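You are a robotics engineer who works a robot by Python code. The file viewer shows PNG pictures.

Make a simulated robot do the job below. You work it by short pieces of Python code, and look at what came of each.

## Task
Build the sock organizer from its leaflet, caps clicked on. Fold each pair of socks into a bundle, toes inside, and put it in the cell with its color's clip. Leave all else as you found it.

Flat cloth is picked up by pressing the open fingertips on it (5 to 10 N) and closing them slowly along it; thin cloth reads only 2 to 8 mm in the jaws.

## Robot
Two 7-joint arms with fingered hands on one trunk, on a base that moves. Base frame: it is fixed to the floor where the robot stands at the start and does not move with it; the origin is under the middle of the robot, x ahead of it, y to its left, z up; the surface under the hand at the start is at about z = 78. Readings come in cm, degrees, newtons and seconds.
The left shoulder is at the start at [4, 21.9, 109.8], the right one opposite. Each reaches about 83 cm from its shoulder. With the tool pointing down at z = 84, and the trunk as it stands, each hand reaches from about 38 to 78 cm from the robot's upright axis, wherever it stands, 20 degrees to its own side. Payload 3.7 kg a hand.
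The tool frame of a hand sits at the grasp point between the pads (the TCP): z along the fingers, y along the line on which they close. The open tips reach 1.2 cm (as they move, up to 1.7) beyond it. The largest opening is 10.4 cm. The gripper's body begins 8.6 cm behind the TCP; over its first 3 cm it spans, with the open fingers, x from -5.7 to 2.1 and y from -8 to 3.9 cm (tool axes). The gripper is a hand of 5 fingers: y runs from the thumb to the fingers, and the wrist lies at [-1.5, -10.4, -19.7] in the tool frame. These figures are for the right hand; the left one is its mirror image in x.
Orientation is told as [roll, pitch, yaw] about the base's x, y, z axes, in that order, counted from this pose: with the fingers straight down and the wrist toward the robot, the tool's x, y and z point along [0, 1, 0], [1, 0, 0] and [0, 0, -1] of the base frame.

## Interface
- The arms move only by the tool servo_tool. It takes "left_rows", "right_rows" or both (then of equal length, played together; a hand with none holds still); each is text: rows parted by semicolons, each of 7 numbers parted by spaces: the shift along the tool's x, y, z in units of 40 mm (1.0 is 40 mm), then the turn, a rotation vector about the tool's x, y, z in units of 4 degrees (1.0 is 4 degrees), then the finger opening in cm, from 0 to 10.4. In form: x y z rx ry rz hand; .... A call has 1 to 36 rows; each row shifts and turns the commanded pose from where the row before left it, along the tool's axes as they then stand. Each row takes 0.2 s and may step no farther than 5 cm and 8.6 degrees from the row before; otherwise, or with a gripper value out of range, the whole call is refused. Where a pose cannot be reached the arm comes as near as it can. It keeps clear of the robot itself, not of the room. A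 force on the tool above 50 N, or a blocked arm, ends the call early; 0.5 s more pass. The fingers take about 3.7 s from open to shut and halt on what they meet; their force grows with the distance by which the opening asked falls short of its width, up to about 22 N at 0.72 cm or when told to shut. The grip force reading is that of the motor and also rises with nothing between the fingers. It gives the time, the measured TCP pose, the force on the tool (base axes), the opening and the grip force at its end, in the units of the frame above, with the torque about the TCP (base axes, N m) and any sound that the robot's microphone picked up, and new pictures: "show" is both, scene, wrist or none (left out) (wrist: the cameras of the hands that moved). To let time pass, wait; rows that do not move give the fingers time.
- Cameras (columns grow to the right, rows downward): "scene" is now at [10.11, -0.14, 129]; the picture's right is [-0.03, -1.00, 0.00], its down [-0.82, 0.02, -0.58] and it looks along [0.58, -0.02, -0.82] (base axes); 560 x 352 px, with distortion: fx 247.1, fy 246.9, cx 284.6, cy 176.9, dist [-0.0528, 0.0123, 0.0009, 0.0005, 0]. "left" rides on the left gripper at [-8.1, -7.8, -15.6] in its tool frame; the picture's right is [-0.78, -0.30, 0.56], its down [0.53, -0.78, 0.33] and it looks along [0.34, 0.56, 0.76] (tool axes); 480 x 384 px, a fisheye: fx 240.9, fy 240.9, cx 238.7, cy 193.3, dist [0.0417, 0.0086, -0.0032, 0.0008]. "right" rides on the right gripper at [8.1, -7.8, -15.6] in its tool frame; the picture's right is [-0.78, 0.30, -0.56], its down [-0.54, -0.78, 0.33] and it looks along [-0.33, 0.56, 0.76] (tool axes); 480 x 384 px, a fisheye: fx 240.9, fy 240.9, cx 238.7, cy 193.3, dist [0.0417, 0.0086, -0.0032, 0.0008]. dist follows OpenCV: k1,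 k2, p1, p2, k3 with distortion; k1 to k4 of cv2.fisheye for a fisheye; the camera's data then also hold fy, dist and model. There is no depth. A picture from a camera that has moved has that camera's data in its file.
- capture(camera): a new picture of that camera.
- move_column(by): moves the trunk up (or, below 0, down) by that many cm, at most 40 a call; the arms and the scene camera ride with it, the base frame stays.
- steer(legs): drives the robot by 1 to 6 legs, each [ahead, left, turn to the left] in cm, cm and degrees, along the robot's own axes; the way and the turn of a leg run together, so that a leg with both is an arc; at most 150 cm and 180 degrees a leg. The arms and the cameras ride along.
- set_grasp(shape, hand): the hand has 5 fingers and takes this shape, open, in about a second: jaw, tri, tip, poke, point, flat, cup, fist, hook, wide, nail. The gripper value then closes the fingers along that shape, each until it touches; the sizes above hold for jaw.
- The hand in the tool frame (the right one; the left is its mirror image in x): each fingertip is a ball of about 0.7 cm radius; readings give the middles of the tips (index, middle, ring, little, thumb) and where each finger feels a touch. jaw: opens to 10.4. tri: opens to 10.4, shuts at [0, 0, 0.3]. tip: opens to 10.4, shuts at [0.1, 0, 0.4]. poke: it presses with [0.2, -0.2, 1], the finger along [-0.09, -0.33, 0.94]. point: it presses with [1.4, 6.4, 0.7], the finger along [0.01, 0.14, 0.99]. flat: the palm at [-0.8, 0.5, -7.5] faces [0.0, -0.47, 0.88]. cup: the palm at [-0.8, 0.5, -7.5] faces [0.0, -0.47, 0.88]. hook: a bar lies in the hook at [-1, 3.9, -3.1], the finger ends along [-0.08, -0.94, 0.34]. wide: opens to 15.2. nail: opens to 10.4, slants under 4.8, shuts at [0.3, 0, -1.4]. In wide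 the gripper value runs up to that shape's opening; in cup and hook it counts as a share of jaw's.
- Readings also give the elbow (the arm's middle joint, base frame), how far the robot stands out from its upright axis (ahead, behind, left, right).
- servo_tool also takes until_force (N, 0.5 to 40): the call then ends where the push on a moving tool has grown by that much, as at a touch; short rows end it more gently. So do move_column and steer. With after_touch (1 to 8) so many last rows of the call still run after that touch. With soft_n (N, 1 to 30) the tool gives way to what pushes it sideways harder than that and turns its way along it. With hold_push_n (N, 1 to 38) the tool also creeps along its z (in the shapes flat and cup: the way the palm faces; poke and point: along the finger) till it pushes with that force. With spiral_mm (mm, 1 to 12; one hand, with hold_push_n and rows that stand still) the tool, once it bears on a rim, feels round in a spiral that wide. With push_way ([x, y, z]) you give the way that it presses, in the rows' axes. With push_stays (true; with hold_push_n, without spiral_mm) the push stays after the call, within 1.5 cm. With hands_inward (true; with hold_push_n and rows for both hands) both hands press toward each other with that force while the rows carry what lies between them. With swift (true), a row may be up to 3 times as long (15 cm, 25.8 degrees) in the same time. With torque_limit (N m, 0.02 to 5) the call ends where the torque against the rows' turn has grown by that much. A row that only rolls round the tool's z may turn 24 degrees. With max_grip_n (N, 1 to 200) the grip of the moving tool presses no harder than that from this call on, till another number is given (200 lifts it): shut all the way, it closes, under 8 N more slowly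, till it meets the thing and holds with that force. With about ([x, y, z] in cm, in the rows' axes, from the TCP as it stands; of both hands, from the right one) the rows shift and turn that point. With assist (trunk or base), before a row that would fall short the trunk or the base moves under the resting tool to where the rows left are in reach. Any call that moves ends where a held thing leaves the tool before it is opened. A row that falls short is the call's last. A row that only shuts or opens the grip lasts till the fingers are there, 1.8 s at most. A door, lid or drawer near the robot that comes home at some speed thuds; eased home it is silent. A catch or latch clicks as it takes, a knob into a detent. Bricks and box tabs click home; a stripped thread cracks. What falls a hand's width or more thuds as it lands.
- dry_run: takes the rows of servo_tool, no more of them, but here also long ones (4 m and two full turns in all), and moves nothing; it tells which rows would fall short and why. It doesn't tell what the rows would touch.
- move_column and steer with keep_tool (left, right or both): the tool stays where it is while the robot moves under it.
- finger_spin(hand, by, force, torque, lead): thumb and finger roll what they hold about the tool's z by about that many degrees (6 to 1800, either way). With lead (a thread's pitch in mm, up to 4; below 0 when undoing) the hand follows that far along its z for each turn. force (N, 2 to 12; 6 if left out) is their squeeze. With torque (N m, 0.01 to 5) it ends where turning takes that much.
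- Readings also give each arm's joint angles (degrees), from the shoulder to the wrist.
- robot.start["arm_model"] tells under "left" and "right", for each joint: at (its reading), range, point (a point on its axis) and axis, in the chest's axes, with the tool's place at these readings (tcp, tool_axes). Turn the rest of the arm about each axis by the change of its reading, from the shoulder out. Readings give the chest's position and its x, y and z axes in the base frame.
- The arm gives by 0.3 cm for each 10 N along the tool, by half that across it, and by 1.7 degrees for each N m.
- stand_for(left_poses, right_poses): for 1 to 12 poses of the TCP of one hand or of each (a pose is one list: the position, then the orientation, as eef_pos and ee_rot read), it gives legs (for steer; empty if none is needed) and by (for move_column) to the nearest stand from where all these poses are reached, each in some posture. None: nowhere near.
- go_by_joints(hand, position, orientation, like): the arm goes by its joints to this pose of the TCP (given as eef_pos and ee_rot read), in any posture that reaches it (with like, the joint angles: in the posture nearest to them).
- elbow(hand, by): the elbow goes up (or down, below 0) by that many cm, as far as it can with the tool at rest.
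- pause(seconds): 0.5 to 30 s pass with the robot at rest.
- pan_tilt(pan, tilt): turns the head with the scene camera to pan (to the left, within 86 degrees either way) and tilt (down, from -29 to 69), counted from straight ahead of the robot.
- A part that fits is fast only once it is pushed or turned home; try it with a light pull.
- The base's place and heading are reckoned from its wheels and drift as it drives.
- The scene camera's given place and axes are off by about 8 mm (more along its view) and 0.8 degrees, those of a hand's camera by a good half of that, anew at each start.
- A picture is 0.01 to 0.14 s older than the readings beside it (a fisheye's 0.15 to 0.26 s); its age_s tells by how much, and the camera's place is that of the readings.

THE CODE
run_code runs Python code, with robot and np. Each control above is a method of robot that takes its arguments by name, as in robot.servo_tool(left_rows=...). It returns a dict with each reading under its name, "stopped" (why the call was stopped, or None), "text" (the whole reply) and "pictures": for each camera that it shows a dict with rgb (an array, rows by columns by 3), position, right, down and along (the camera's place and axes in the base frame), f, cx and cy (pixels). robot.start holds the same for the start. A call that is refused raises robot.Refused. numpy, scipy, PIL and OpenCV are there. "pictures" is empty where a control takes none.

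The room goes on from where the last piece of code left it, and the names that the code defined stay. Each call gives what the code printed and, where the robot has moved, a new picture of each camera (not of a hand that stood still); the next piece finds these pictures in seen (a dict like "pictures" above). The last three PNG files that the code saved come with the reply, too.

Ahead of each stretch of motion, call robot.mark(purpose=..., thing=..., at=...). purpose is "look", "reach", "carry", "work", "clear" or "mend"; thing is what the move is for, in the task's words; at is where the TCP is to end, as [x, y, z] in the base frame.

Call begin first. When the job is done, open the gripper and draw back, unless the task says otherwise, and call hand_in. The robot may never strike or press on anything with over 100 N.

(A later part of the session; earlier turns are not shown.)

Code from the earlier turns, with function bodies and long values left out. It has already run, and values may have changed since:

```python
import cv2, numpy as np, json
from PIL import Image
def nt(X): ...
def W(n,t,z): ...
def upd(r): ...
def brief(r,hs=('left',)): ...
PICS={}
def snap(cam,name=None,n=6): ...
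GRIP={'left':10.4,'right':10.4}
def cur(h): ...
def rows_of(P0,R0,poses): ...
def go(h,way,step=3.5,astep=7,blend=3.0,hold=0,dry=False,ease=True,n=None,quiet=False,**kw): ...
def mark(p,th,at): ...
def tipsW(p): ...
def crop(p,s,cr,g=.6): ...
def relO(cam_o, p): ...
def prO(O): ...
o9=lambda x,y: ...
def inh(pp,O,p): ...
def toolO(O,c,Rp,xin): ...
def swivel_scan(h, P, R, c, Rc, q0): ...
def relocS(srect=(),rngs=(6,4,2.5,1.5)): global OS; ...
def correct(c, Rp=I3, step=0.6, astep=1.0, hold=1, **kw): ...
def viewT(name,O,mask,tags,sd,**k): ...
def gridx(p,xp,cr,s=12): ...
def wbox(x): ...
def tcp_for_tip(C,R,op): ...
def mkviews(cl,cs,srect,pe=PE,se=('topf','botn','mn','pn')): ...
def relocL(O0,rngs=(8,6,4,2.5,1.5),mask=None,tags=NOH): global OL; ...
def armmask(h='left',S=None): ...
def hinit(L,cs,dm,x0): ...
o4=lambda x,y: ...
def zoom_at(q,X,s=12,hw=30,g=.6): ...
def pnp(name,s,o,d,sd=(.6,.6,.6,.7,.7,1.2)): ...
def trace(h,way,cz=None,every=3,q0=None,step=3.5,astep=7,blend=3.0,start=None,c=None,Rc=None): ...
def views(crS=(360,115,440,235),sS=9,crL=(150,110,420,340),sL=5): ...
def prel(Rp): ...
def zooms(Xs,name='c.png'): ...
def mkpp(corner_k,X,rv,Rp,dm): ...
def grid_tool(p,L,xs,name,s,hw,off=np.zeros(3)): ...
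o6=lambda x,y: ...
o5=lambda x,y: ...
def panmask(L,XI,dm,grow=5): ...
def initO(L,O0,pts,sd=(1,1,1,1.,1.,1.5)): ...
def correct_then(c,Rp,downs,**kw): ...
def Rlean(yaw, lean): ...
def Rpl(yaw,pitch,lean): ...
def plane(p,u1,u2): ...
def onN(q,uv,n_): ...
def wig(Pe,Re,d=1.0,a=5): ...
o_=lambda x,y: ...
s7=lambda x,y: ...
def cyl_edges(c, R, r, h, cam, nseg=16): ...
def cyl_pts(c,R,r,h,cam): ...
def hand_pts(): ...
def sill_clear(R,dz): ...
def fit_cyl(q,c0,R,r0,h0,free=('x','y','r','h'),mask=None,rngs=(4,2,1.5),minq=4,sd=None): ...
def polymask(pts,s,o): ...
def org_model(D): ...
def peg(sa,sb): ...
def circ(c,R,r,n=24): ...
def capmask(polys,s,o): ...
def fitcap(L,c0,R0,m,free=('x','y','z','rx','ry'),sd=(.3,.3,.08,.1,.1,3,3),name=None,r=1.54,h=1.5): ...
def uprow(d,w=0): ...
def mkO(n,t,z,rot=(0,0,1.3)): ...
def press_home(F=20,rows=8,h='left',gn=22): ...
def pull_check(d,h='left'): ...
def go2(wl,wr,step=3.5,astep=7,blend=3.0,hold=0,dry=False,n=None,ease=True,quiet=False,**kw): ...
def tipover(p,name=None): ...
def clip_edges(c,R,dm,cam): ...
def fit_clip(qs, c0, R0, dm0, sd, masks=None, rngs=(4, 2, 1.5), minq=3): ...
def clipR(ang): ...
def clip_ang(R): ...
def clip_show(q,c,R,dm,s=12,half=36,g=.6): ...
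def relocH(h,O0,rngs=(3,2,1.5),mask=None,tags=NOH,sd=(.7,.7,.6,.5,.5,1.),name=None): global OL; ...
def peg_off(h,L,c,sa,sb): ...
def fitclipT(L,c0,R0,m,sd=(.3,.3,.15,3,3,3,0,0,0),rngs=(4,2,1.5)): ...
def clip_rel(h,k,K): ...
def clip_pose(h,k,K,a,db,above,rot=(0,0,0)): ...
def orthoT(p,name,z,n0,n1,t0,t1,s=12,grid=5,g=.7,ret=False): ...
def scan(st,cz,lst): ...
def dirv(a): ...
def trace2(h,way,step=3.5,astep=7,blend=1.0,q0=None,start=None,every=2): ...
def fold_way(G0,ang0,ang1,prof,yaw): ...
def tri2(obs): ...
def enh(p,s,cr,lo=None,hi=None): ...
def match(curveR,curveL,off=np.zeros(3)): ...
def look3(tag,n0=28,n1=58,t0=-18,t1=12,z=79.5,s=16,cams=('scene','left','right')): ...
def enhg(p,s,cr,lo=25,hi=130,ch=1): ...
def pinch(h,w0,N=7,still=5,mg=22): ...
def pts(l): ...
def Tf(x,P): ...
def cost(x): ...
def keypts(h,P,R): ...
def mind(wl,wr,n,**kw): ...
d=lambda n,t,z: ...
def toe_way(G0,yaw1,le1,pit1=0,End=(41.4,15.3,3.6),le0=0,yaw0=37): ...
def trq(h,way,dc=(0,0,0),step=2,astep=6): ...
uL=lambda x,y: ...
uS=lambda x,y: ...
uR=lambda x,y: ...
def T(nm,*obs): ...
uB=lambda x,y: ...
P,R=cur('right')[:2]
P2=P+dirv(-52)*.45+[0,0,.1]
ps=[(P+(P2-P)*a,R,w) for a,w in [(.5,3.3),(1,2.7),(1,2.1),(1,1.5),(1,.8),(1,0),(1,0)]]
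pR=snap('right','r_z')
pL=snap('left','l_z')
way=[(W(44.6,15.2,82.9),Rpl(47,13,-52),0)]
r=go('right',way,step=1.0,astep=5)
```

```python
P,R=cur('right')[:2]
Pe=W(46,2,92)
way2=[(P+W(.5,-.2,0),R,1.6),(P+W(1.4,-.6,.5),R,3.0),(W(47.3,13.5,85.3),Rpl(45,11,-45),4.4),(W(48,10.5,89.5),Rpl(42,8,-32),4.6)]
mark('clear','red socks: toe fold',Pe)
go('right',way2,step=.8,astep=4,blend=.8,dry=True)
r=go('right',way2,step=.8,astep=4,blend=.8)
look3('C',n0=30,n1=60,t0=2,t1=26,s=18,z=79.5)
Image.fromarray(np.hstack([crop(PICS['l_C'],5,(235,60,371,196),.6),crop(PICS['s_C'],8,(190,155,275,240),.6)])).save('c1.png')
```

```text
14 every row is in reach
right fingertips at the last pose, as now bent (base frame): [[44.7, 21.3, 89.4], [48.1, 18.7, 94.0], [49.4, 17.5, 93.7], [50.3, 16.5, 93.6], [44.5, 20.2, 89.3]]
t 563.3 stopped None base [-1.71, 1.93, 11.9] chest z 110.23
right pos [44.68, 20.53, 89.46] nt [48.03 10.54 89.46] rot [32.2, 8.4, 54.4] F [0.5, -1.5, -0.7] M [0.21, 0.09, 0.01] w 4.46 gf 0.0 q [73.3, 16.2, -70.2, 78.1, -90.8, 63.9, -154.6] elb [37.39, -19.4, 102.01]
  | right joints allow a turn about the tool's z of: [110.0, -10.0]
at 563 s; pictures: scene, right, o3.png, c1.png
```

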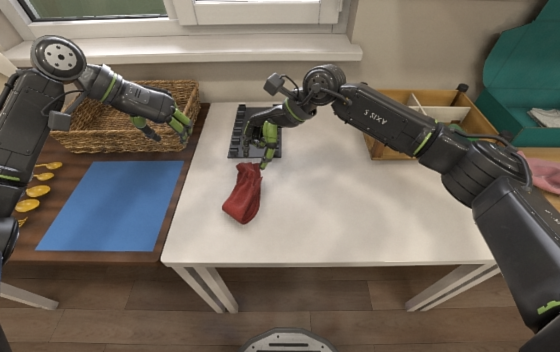

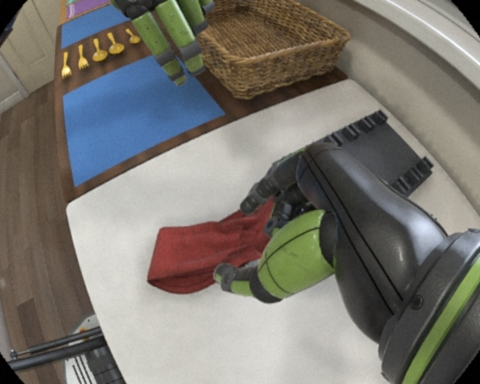

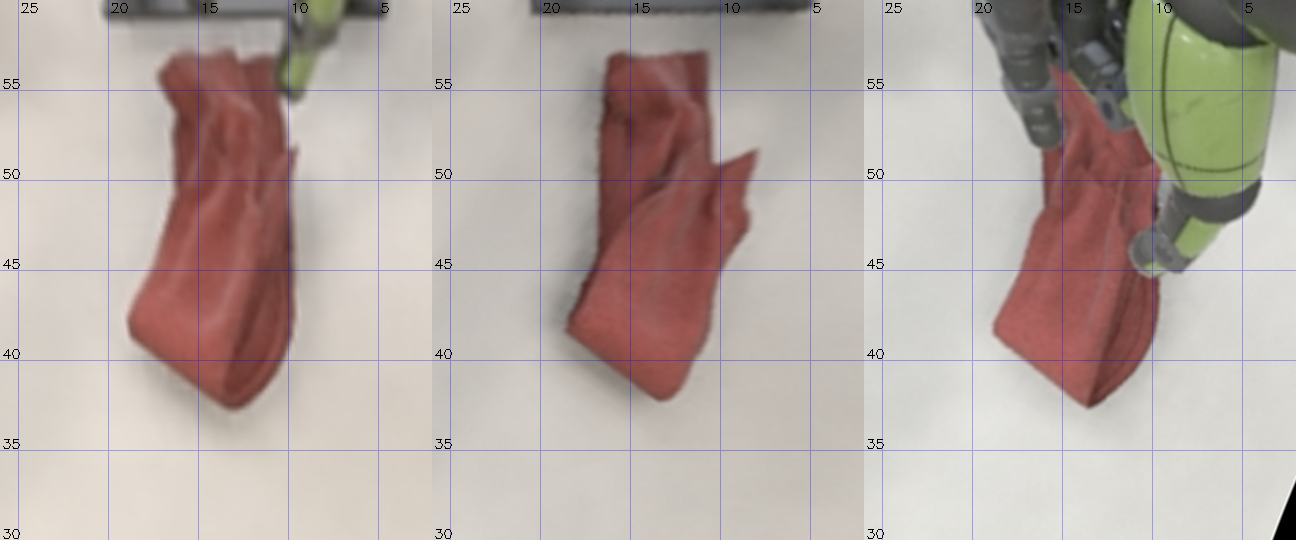

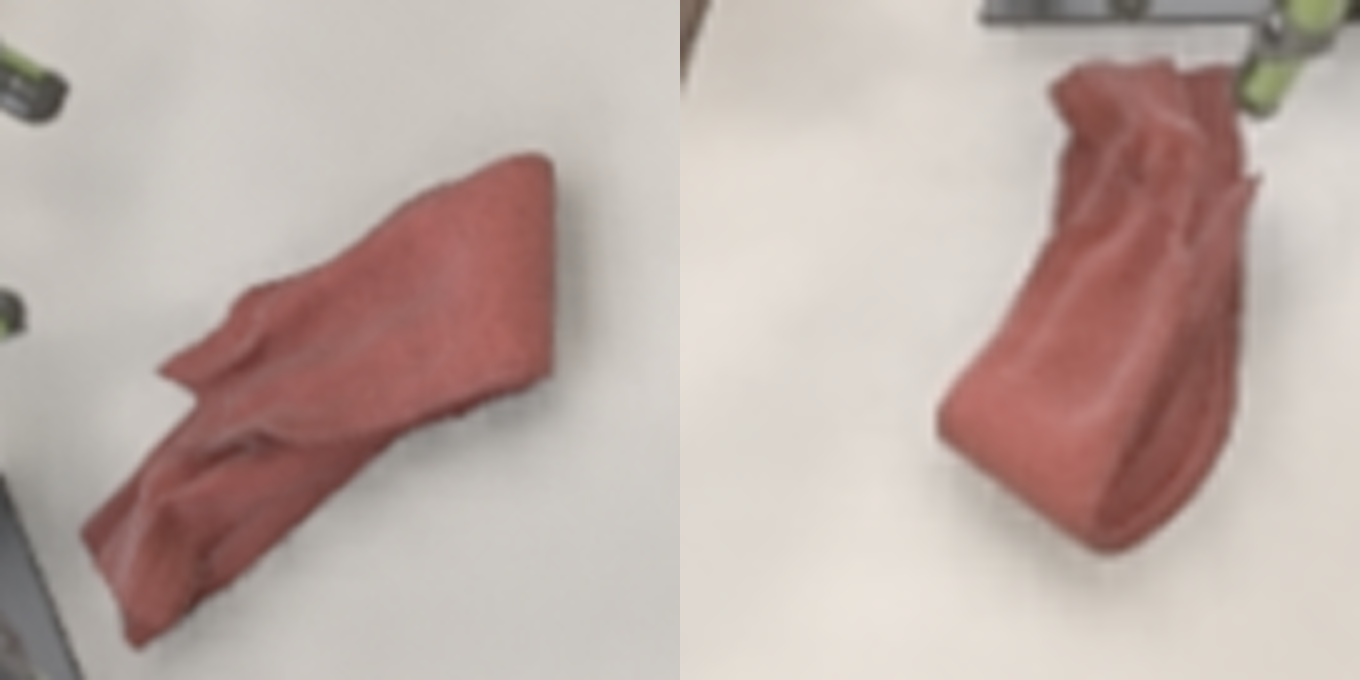

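```python
G=W(55.3,13.1,79.5)
def cuff_way(G0,yaw1,pit1,le1,End,le0=12,yaw0=-89):
    E=W(End[0],End[1],G0[2]+End[2]); u=E-G0; u[2]=0
    pr=[(0.02,1.5,0,.05),(0.10,3.6,.1,.22),(0.27,5.4,.3,.46),(0.5,6.2,.55,.68),(0.76,5.7,.8,.87),(1,End[2],1,1)]
    return [(G0+u*a+[0,0,b],Rpl(yaw0+(yaw1-yaw0)*fy,pit1*fl,le0+(le1-le0)*fl),0) for a,b,fy,fl in pr]
wa=[(W(54,19,89),Rpl(-89,0,3),4.4),(G+[0,0,5],Rpl(-89,0,12),4.4),(G,Rpl(-89,0,12),4.4)]
for y1,pit,l1 in [(-89,0,-68),(-89,10,-68),(-100,6,-68),(-80,6,-68)]:
    print(y1,pit,l1); trace2('left',wa+cuff_way(G,y1,pit,l1,(44,12.3,4.3)),step=2.5,astep=6,every=4)
trace2('right',[(W(46,2,92.5),Rpl(36,3,-12),6),(W(45,-7,93),Rpl(30,0,0),8)],every=3)
```

```text
-89 0 -68
0 [51. 28. 94.] [ 58  46 -32  86  92 -91 -64] err 0.01 mg 24 elb [ 23.  46. 100.] wr [ 48.  39. 113.] cam [ 40.  36. 107.]
4 [54. 20. 89.] [ 65  30 -41  67  88 -95 -60] err 0.02 mg 20 elb [ 29.  39. 100.] wr [ 55.  30. 109.] cam [ 46.  28. 105.]
8 [55. 13. 83.] [ 68  14 -46  42  86 -94 -65] err 0.03 mg 21 elb [ 32.  30. 100.] wr [ 61.  24. 102.] cam [ 50.  21. 100.]
12 [54. 13. 83.] [ 59  24 -45  69  82 -84 -59] err 0.03 mg 31 elb [29. 36. 96.] wr [ 55.  23. 102.] cam [45. 21. 98.]
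16 [52. 13. 85.] [ 47  35 -42 100  68 -69 -54] err 0.02 mg 44 elb [23. 41. 93.] wr [ 44.  23. 103.] cam [38. 20. 95.]
20 [48. 13. 85.] [ 30  42 -40 123  43 -52 -50] err 0.02 mg 21 elb [16. 45. 90.] wr [34. 23. 99.] cam [31. 20. 89.]
24 [44. 12. 84.] [  8  42 -36 130  15 -36 -52] err 0.01 mg 14 elb [ 8. 44. 86.] wr [26. 22. 93.] cam [26. 20. 82.]
-89 10 -68
0 [51. 28. 94.] [ 58  46 -32  86  92 -91 -64] err 0.01 mg 24 elb [ 23.  46. 100.] wr [ 48.  39. 113.] cam [ 40.  36. 107.]
4 [54. 20. 90.] [ 65  31 -41  68  89 -95 -60] err 0.02 mg 20 elb [ 29.  39. 100.] wr [ 55.  31. 109.] cam [ 46.  28. 105.]
8 [55. 13. 84.] [ 69  15 -46  42  86 -95 -64] err 0.03 mg 20 elb [ 32.  31. 100.] wr [ 61.  24. 103.] cam [ 50.  21. 101.]
12 [55. 13. 82.] [ 61  22 -46  64  82 -86 -60] err 0.03 mg 29 elb [30. 35. 97.] wr [ 56.  23. 102.] cam [46. 20. 98.]
16 [52. 13. 85.] [ 52  33 -45  96  68 -74 -52] err 0.02 mg 41 elb [25. 40. 94.] wr [ 46.  22. 104.] cam [39. 20. 97.]
20 [49. 13. 86.] [ 40  41 -46 119  46 -62 -48] err 0.02 mg 25 elb [20. 44. 92.] wr [ 36.  21. 102.] cam [32. 19. 92.]
24 [44. 12. 84.] [ 20  45 -46 132  13 -48 -48] err 0.02 mg 12 elb [12. 45. 89.] wr [27. 21. 95.] cam [27. 20. 84.]
25 [44. 12. 84.] [ 18  45 -46 132  10 -46 -48] err 0.01 mg 12 elb [11. 45. 88.] wr [26. 21. 94.] cam [26. 20. 84.]
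-100 6 -68
0 [51. 28. 94.] [ 58  46 -32  86  92 -91 -64] err 0.01 mg 24 elb [ 23.  46. 100.] wr [ 48.  39. 113.] cam [ 40.  36. 107.]
4 [54. 20. 90.] [ 65  31 -41  68  89 -95 -60] err 0.02 mg 20 elb [ 29.  39. 100.] wr [ 55.  31. 109.] cam [ 46.  28. 105.]
8 [55. 13. 84.] [ 69  15 -46  42  86 -94 -64] err 0.03 mg 21 elb [ 32.  31. 100.] wr [ 61.  24. 103.] cam [ 50.  21. 101.]
12 [55. 13. 82.] [ 60  22 -46  65  82 -85 -61] err 0.03 mg 30 elb [29. 35. 97.] wr [ 56.  23. 102.] cam [46. 21. 98.]
16 [52. 13. 85.] [ 51  33 -44  95  71 -73 -57] err 0.01 mg 42 elb [25. 40. 94.] wr [ 46.  23. 104.] cam [39. 21. 96.]
20 [49. 13. 86.] [ 38  42 -42 117  56 -57 -60] err 0.01 mg 27 elb [19. 44. 92.] wr [ 37.  23. 101.] cam [33. 22. 91.]
24 [44. 12. 84.] [ 17  50 -41 128  37 -34 -67] err 0.01 mg 16 elb [11. 47. 90.] wr [29. 25. 94.] cam [28. 23. 84.]
25 [44. 12. 84.] [ 16  50 -41 128  36 -32 -68] err 0.01 mg 16 elb [10. 48. 90.] wr [28. 25. 94.] cam [28. 23. 83.]
-80 6 -68
0 [51. 28. 94.] [ 58  46 -32  86  92 -91 -64] err 0.01 mg 24 elb [ 23.  46. 100.] wr [ 48.  39. 113.] cam [ 40.  36. 107.]
4 [54. 20. 89.] [ 65  30 -41  67  88 -95 -60] err 0.02 mg 20 elb [ 29.  39. 100.] wr [ 55.  30. 109.] cam [ 46.  28. 105.]
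8 [55. 13. 83.] [ 68  14 -46  41  86 -94 -65] err 0.03 mg 21 elb [ 32.  30. 100.] wr [ 61.  24. 102.] cam [ 50.  21. 100.]
12 [54. 13. 83.] [ 59  24 -45  69  81 -84 -58] err 0.03 mg 31 elb [29. 36. 96.] wr [ 55.  23. 103.] cam [45. 20. 98.]
16 [52. 13. 85.] [ 49  35 -44 102  64 -71 -48] err 0.02 mg 42 elb [24. 41. 94.] wr [ 44.  22. 104.] cam [37. 19. 96.]
20 [48. 13. 85.] [ 34  40 -45 124  32 -61 -40] err 0.02 mg 20 elb [18. 43. 90.] wr [ 33.  20. 100.] cam [30. 18. 90.]
24 [44. 12. 84.] [ 15  40 -47 133  -3 -52 -37] err 0.01 mg 11 elb [11. 43. 86.] wr [25. 19. 94.] cam [25. 17. 83.]
0 [48. 10. 90.] [  74   18  -71   81  -93   64 -153] err 0.01 mg 19 elb [ 32. -28. 102.] wr [ 49.  -4. 107.] cam [ 44.   6. 108.]
3 [46.  2. 92.] [  79   30  -73  103 -107   69 -140] err 0.02 mg 32 elb [ 30. -34. 106.] wr [ 42.  -8. 112.] cam [ 38.   2. 110.]
6 [45. -6. 93.] [  81   43  -75  117 -116   73 -136] err 0.01 mg 27 elb [ 27. -40. 107.] wr [ 37. -13. 113.] cam [ 34.  -3. 109.]
7 [45. -7. 93.] [  81   44  -75  118 -117   74 -136] err 0.00 mg 26 elb [ 26. -40. 107.] wr [ 37. -13. 113.] cam [ 34.  -4. 109.]
at 563 s; pictures: none, as the robot has not moved
```

```python
mark('reach','red socks: cuffs',G+[0,0,5])
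wl=[(W(53,23,91.5),Rpl(-89,0,-4),4.4),(G+[0,0,5],Rpl(-89,0,12),4.4)]
wr=[(W(46,1,92.5),Rpl(36,3,-12),6),(W(45,-7,93),Rpl(30,0,0),8)]
print(mind(wl,wr,10))
r=go2(wl,wr,n=10)
look3('D',n0=34,n1=61,t0=3,t1=23,s=22,z=79.0)
pL=PICS['l_D']; print([nt(x) for x in tipsW(pL)])
Image.fromarray(enhg(pL,5,(215,130,440,320),30,170,ch=0)).save('c1.png')
Image.fromarray(enhg(PICS['r_D'],6,(30,60,200,190),40,190,ch=0)).save('c2.png')
```

```text
[11.0, 11.0, 10.0, 10.0, 10.0, 11.0, 12.0, 13.0, 14.0, 14.0]
t 566.5 stopped None base [-1.71, 1.93, 11.9] chest z 110.24
left pos [51.29, 24.64, 84.46] nt [55.36 13.15 84.46] rot [-12.0, 0.3, -76.6] F [-0.2, -0.5, -0.2] M [0.08, -0.03, 0.02] w 4.28 gf 0.0 q [69.0, 14.8, -45.1, 43.4, 85.8, -95.4, -63.0] elb [24.9, 36.89, 100.5]
right pos [45.47, 2.85, 92.93] nt [45.03 -6.9  92.93] rot [0.2, -0.4, 42.6] F [0.2, 0.4, 0.0] M [-0.08, 0.04, 0.01] w 8.28 gf 0.1 q [81.6, 44.2, -75.1, 118.9, -116.7, 73.4, -135.2] elb [34.41, -33.99, 107.29]
  | left joints allow a turn about the tool's z of: [10.0, -180.0]
  | right joints allow a turn about the tool's z of: [330.0, -20.0]
[array([54.51, 10.2 , 84.25]), array([56.23, 10.32, 83.84]), array([59.02, 13.85, 89.44]), array([60.15, 14.04, 89.79]), array([55.25, 16.13, 84.18])]
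at 567 s; pictures: scene, right, left, o3.png, c1.png, c2.png
```

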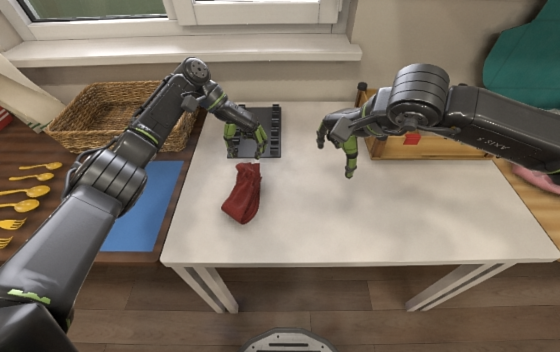

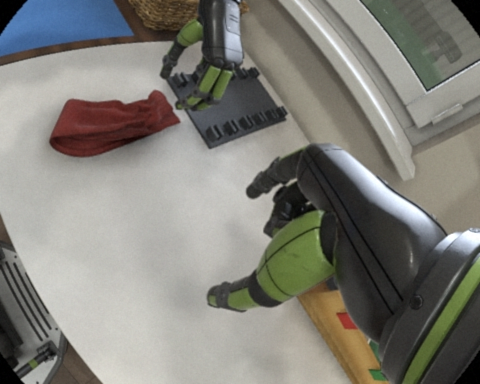

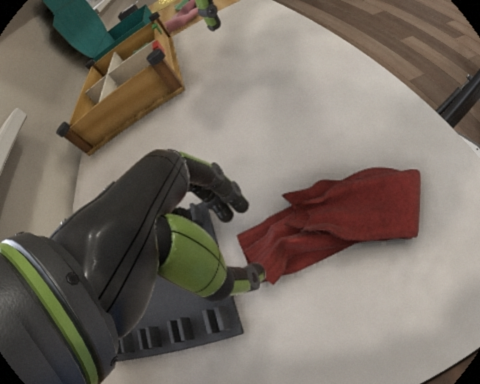

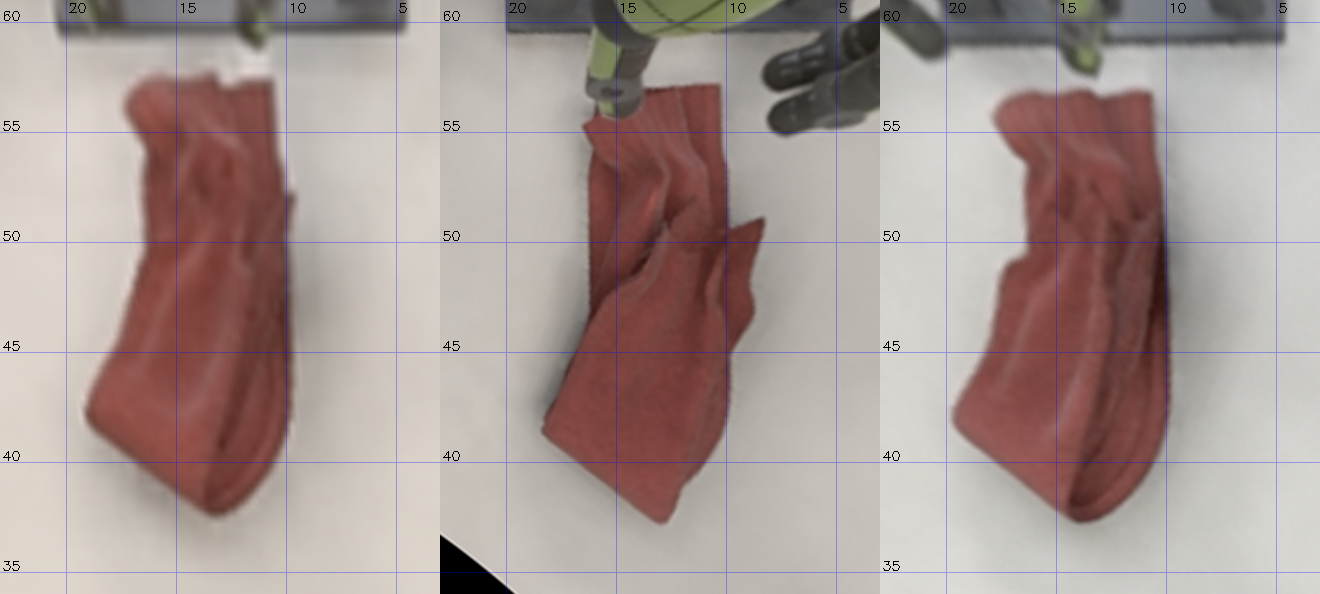

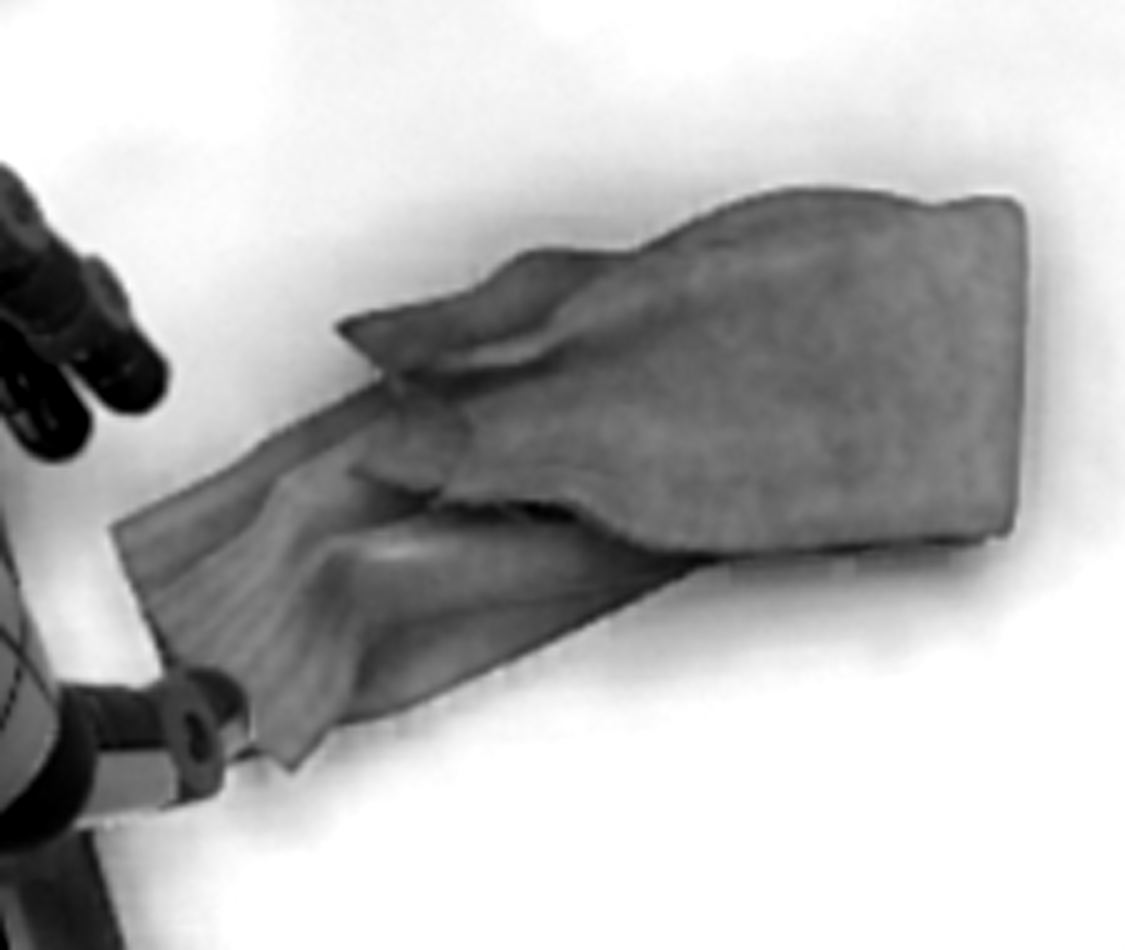

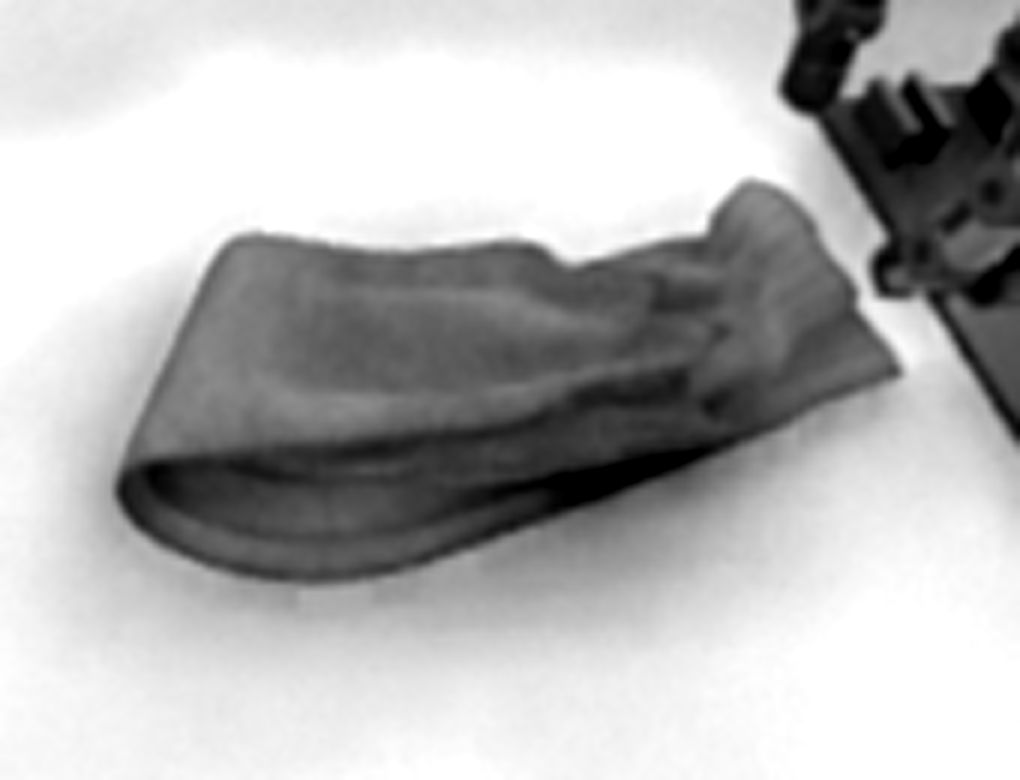

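```python
G=W(55.05,13.1,80.1)
mark('reach','red socks: cuffs',G)
r=go('left',[(G+[0,0,2],Rpl(-89,0,12),4.1),(G,Rpl(-89,0,12),4.1)],step=1.8,astep=6,blend=1)
mark('work','red socks: pinch cuffs',G-[0,0,.5])
r=pinch('left',4.1)
look3('E',n0=34,n1=61,t0=3,t1=23,s=22,z=79.0)
Image.fromarray(crop(PICS['l_E'],4,(190,130,450,320),.6)).save('c1.png')
Image.fromarray(crop(PICS['r_E'],6,(30,60,200,190),.6)).save('c2.png')
```

```text
t 567.8 stopped None base [-1.71, 1.93, 11.9] chest z 110.24
left pos [51.0, 24.54, 80.09] nt [55.06 13.11 80.09] rot [-12.1, -0.2, -76.6] F [-0.1, 0.1, -0.1] M [0.01, 0.0, 0.02] w 4.0 gf 0.1 q [65.4, 14.0, -45.1, 40.9, 84.6, -92.1, -67.1] elb [24.38, 36.28, 98.59]
  | left joints allow a turn about the tool's z of: [10.0, -180.0]
t 572.9 stopped None base [-1.71, 1.93, 11.9] chest z 110.23
left pos [51.14, 24.4, 79.53] nt [55.16 12.95 79.53] rot [-11.8, -0.5, -76.6] F [0.8, -0.3, 7.0] M [-0.02, -0.09, 0.06] w 1.04 gf 21.8 q [65.3, 13.4, -45.0, 39.3, 84.4, -91.4, -68.4] elb [24.51, 35.99, 98.6]
  | left_mean force: [-0.21, -0.62, 6.09]
  | left_touch: [-, [1.26, 0.8, 1.01], -, -, -]
  | right_mean force: [0.16, 0.41, 0.06]
  | left joints allow a turn about the tool's z of: [10.0, -180.0]
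at 573 s; pictures: scene, left, o3.png, c1.png, c2.png
```

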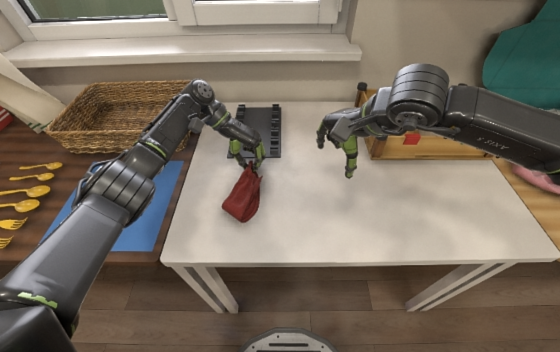

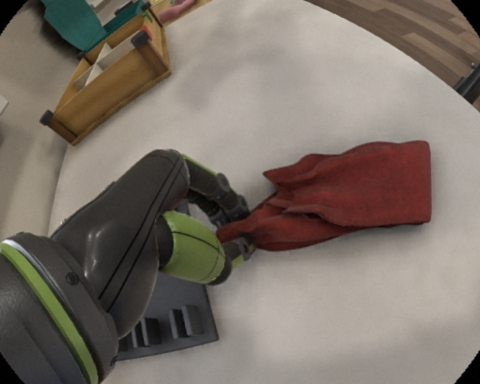

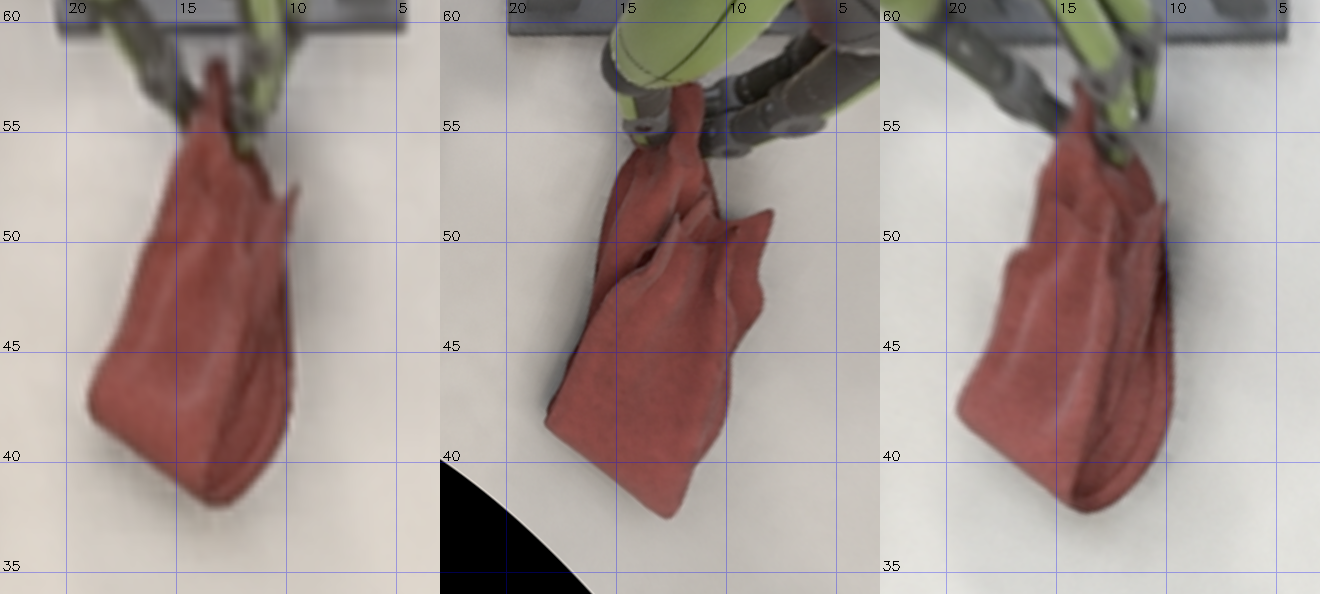

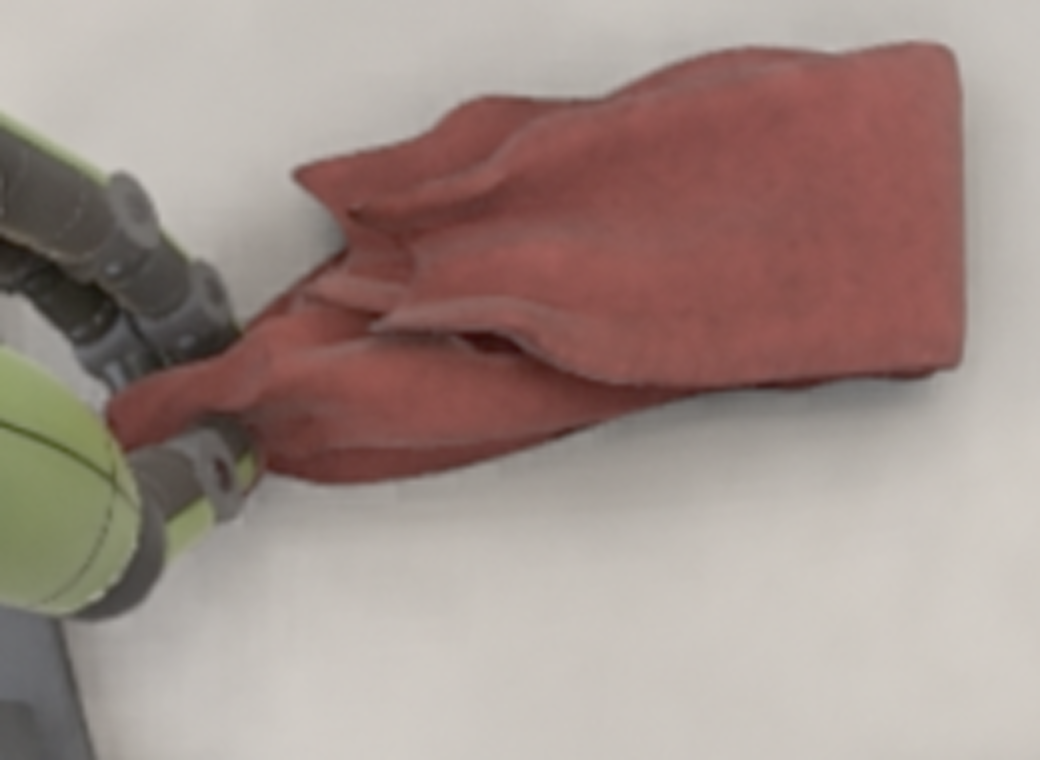

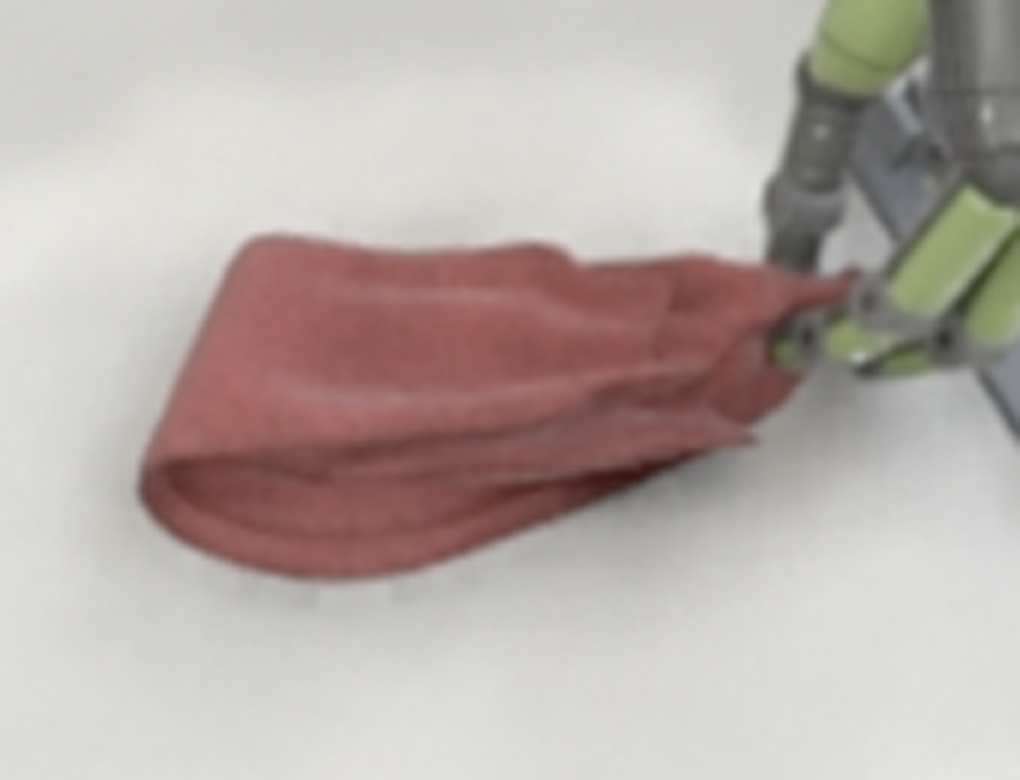

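```python
G0=cur('left')[0].copy()
wc=cuff_way(G0,-89,10,-68,(44,12.3,4.5))
off=[0,-.5,-1.1,-1.2,-.7,0]
wc=[(w[0]+W(0,o,0),w[1],0) for w,o in zip(wc,off)]
for w in wc: print(nt(w[0]))
mark('work','red socks: cuff fold',wc[-1][0])
go('left',wc,step=1.6,astep=6,blend=1.5,dry=True)
r=go('left',wc[:4],step=1.6,astep=6,blend=1.5)
look3('F',n0=32,n1=59,t0=3,t1=23,s=22,z=79.0)
Image.fromarray(crop(PICS['l_F'],4,(190,110,450,320),.6)).save('c1.png')
Image.fromarray(crop(PICS['r_F'],6,(30,50,200,180),.6)).save('c2.png')
```

```text
[54.94 12.93 81.03]
[54.05 12.38 83.13]
[52.15 11.67 84.93]
[49.58 11.42 85.73]
[46.68 11.75 85.23]
[44.   12.3  84.03]
16 every row is in reach
left fingertips at the last pose, as now bent (base frame): [[40.5, 20.5, 82.5], [41.0, 20.4, 84.2], [35.4, 19.8, 88.4], [35.4, 19.8, 89.7], [40.1, 22.1, 83.5]]
t 575.8 stopped None base [-1.71, 1.93, 11.9] chest z 110.24
left pos [45.86, 21.82, 85.35] nt [49.46 11.55 85.35] rot [42.3, 7.2, -76.8] F [-0.3, -0.7, 0.0] M [0.11, -0.05, 0.09] w 0.68 gf 21.8 q [42.3, 37.8, -46.5, 116.7, 47.3, -65.4, -47.3] elb [11.7, 45.89, 92.01]
  | left joints allow a turn about the tool's z of: [220.0, -90.0]
at 576 s; pictures: scene, left, o3.png, c1.png, c2.png
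```

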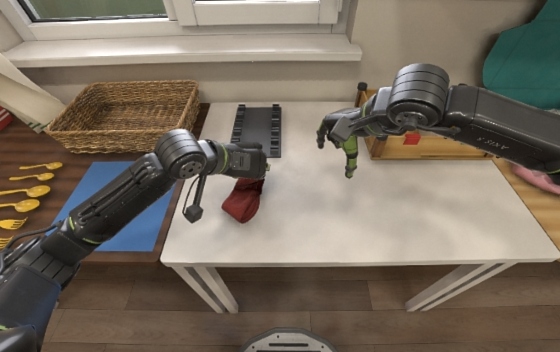

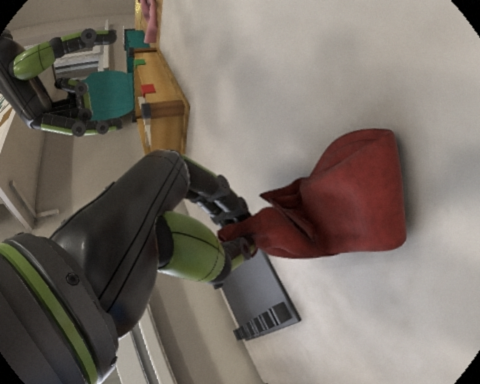

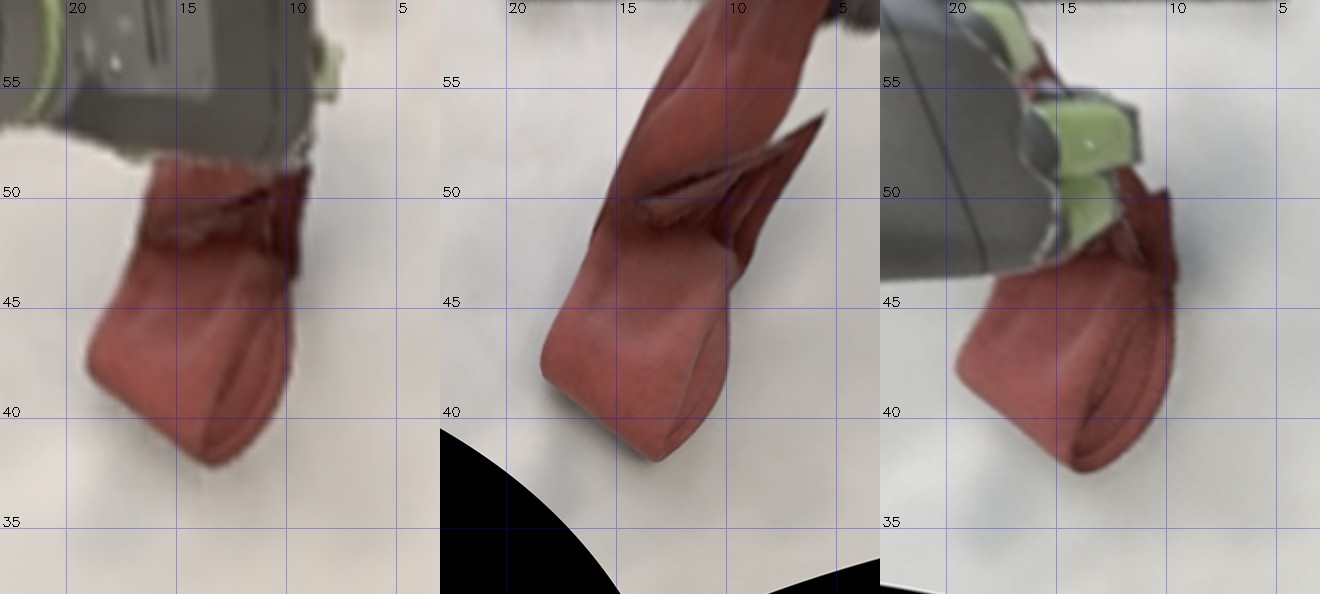

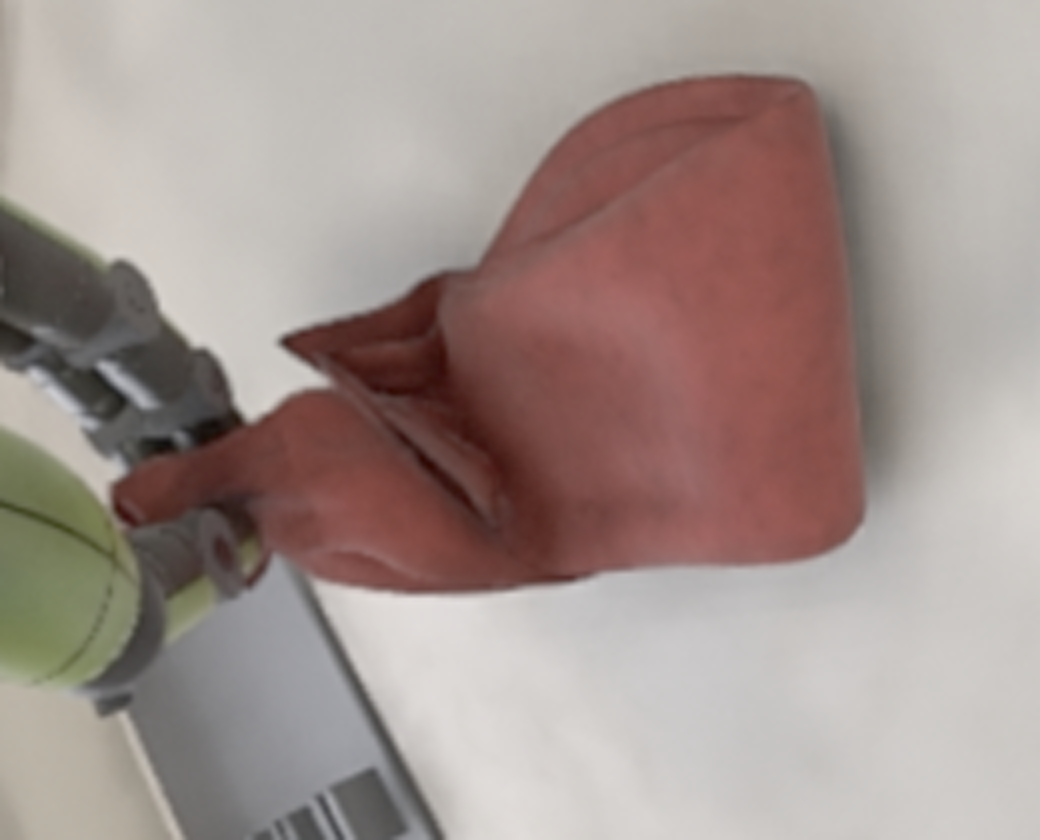

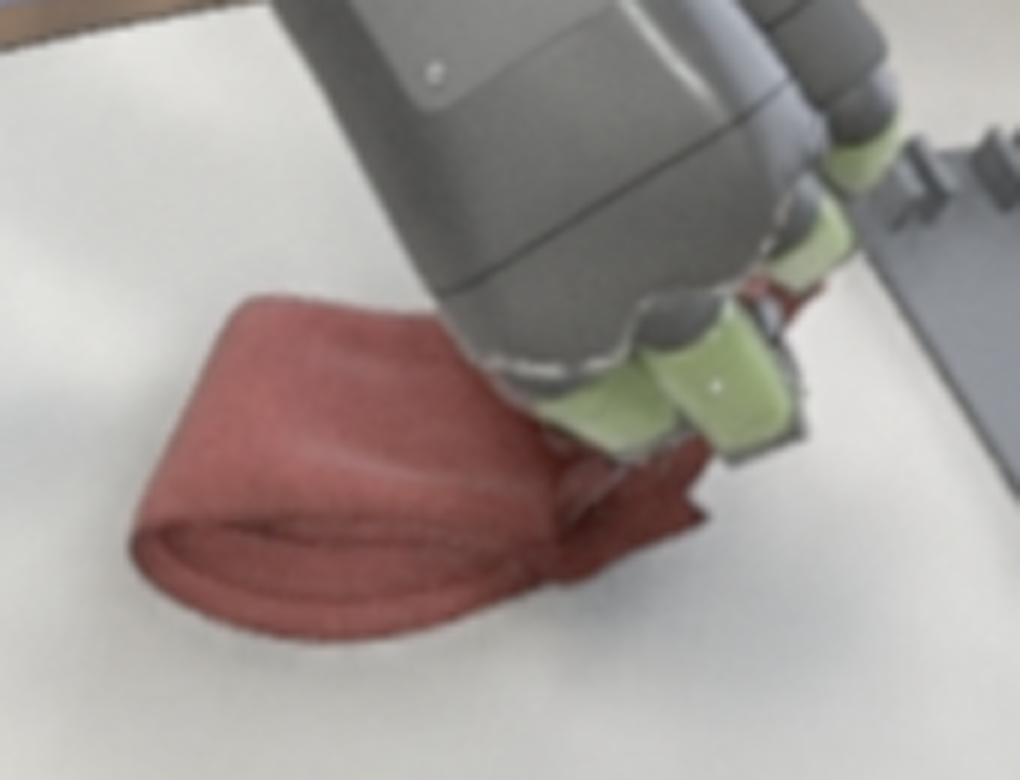

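```python
way=[(W(46.6,11.0,85.3),Rpl(-89,8,-57),0),(W(43.4,11.4,84.1),Rpl(-89,10,-68),0)]
r=go('left',way,step=1.3,astep=4,blend=1.5)
look3('G',n0=32,n1=54,t0=3,t1=23,s=26,z=80,cams=('scene','right'))
Image.fromarray(crop(snap('left','l_G'),4,(170,110,400,320),.6)).save('c1.png')
Image.fromarray(crop(PICS['r_G'],8,(30,60,160,175),.6)).save('c2.png')
```

```text
t 578.1 stopped None base [-1.71, 1.93, 11.9] chest z 110.22
left pos [39.88, 20.4, 84.12] nt [43.31 11.44 84.12] rot [68.1, 10.0, -76.7] F [-0.1, -0.5, -0.2] M [0.07, -0.02, 0.07] w 0.68 gf 22.2 q [19.2, 44.4, -48.7, 133.5, 7.7, -48.2, -45.3] elb [1.9, 46.6, 88.31]
  | left joints allow a turn about the tool's z of: [180.0, -80.0]
at 578 s; pictures: scene, left, o3.png, c1.png, c2.png
```

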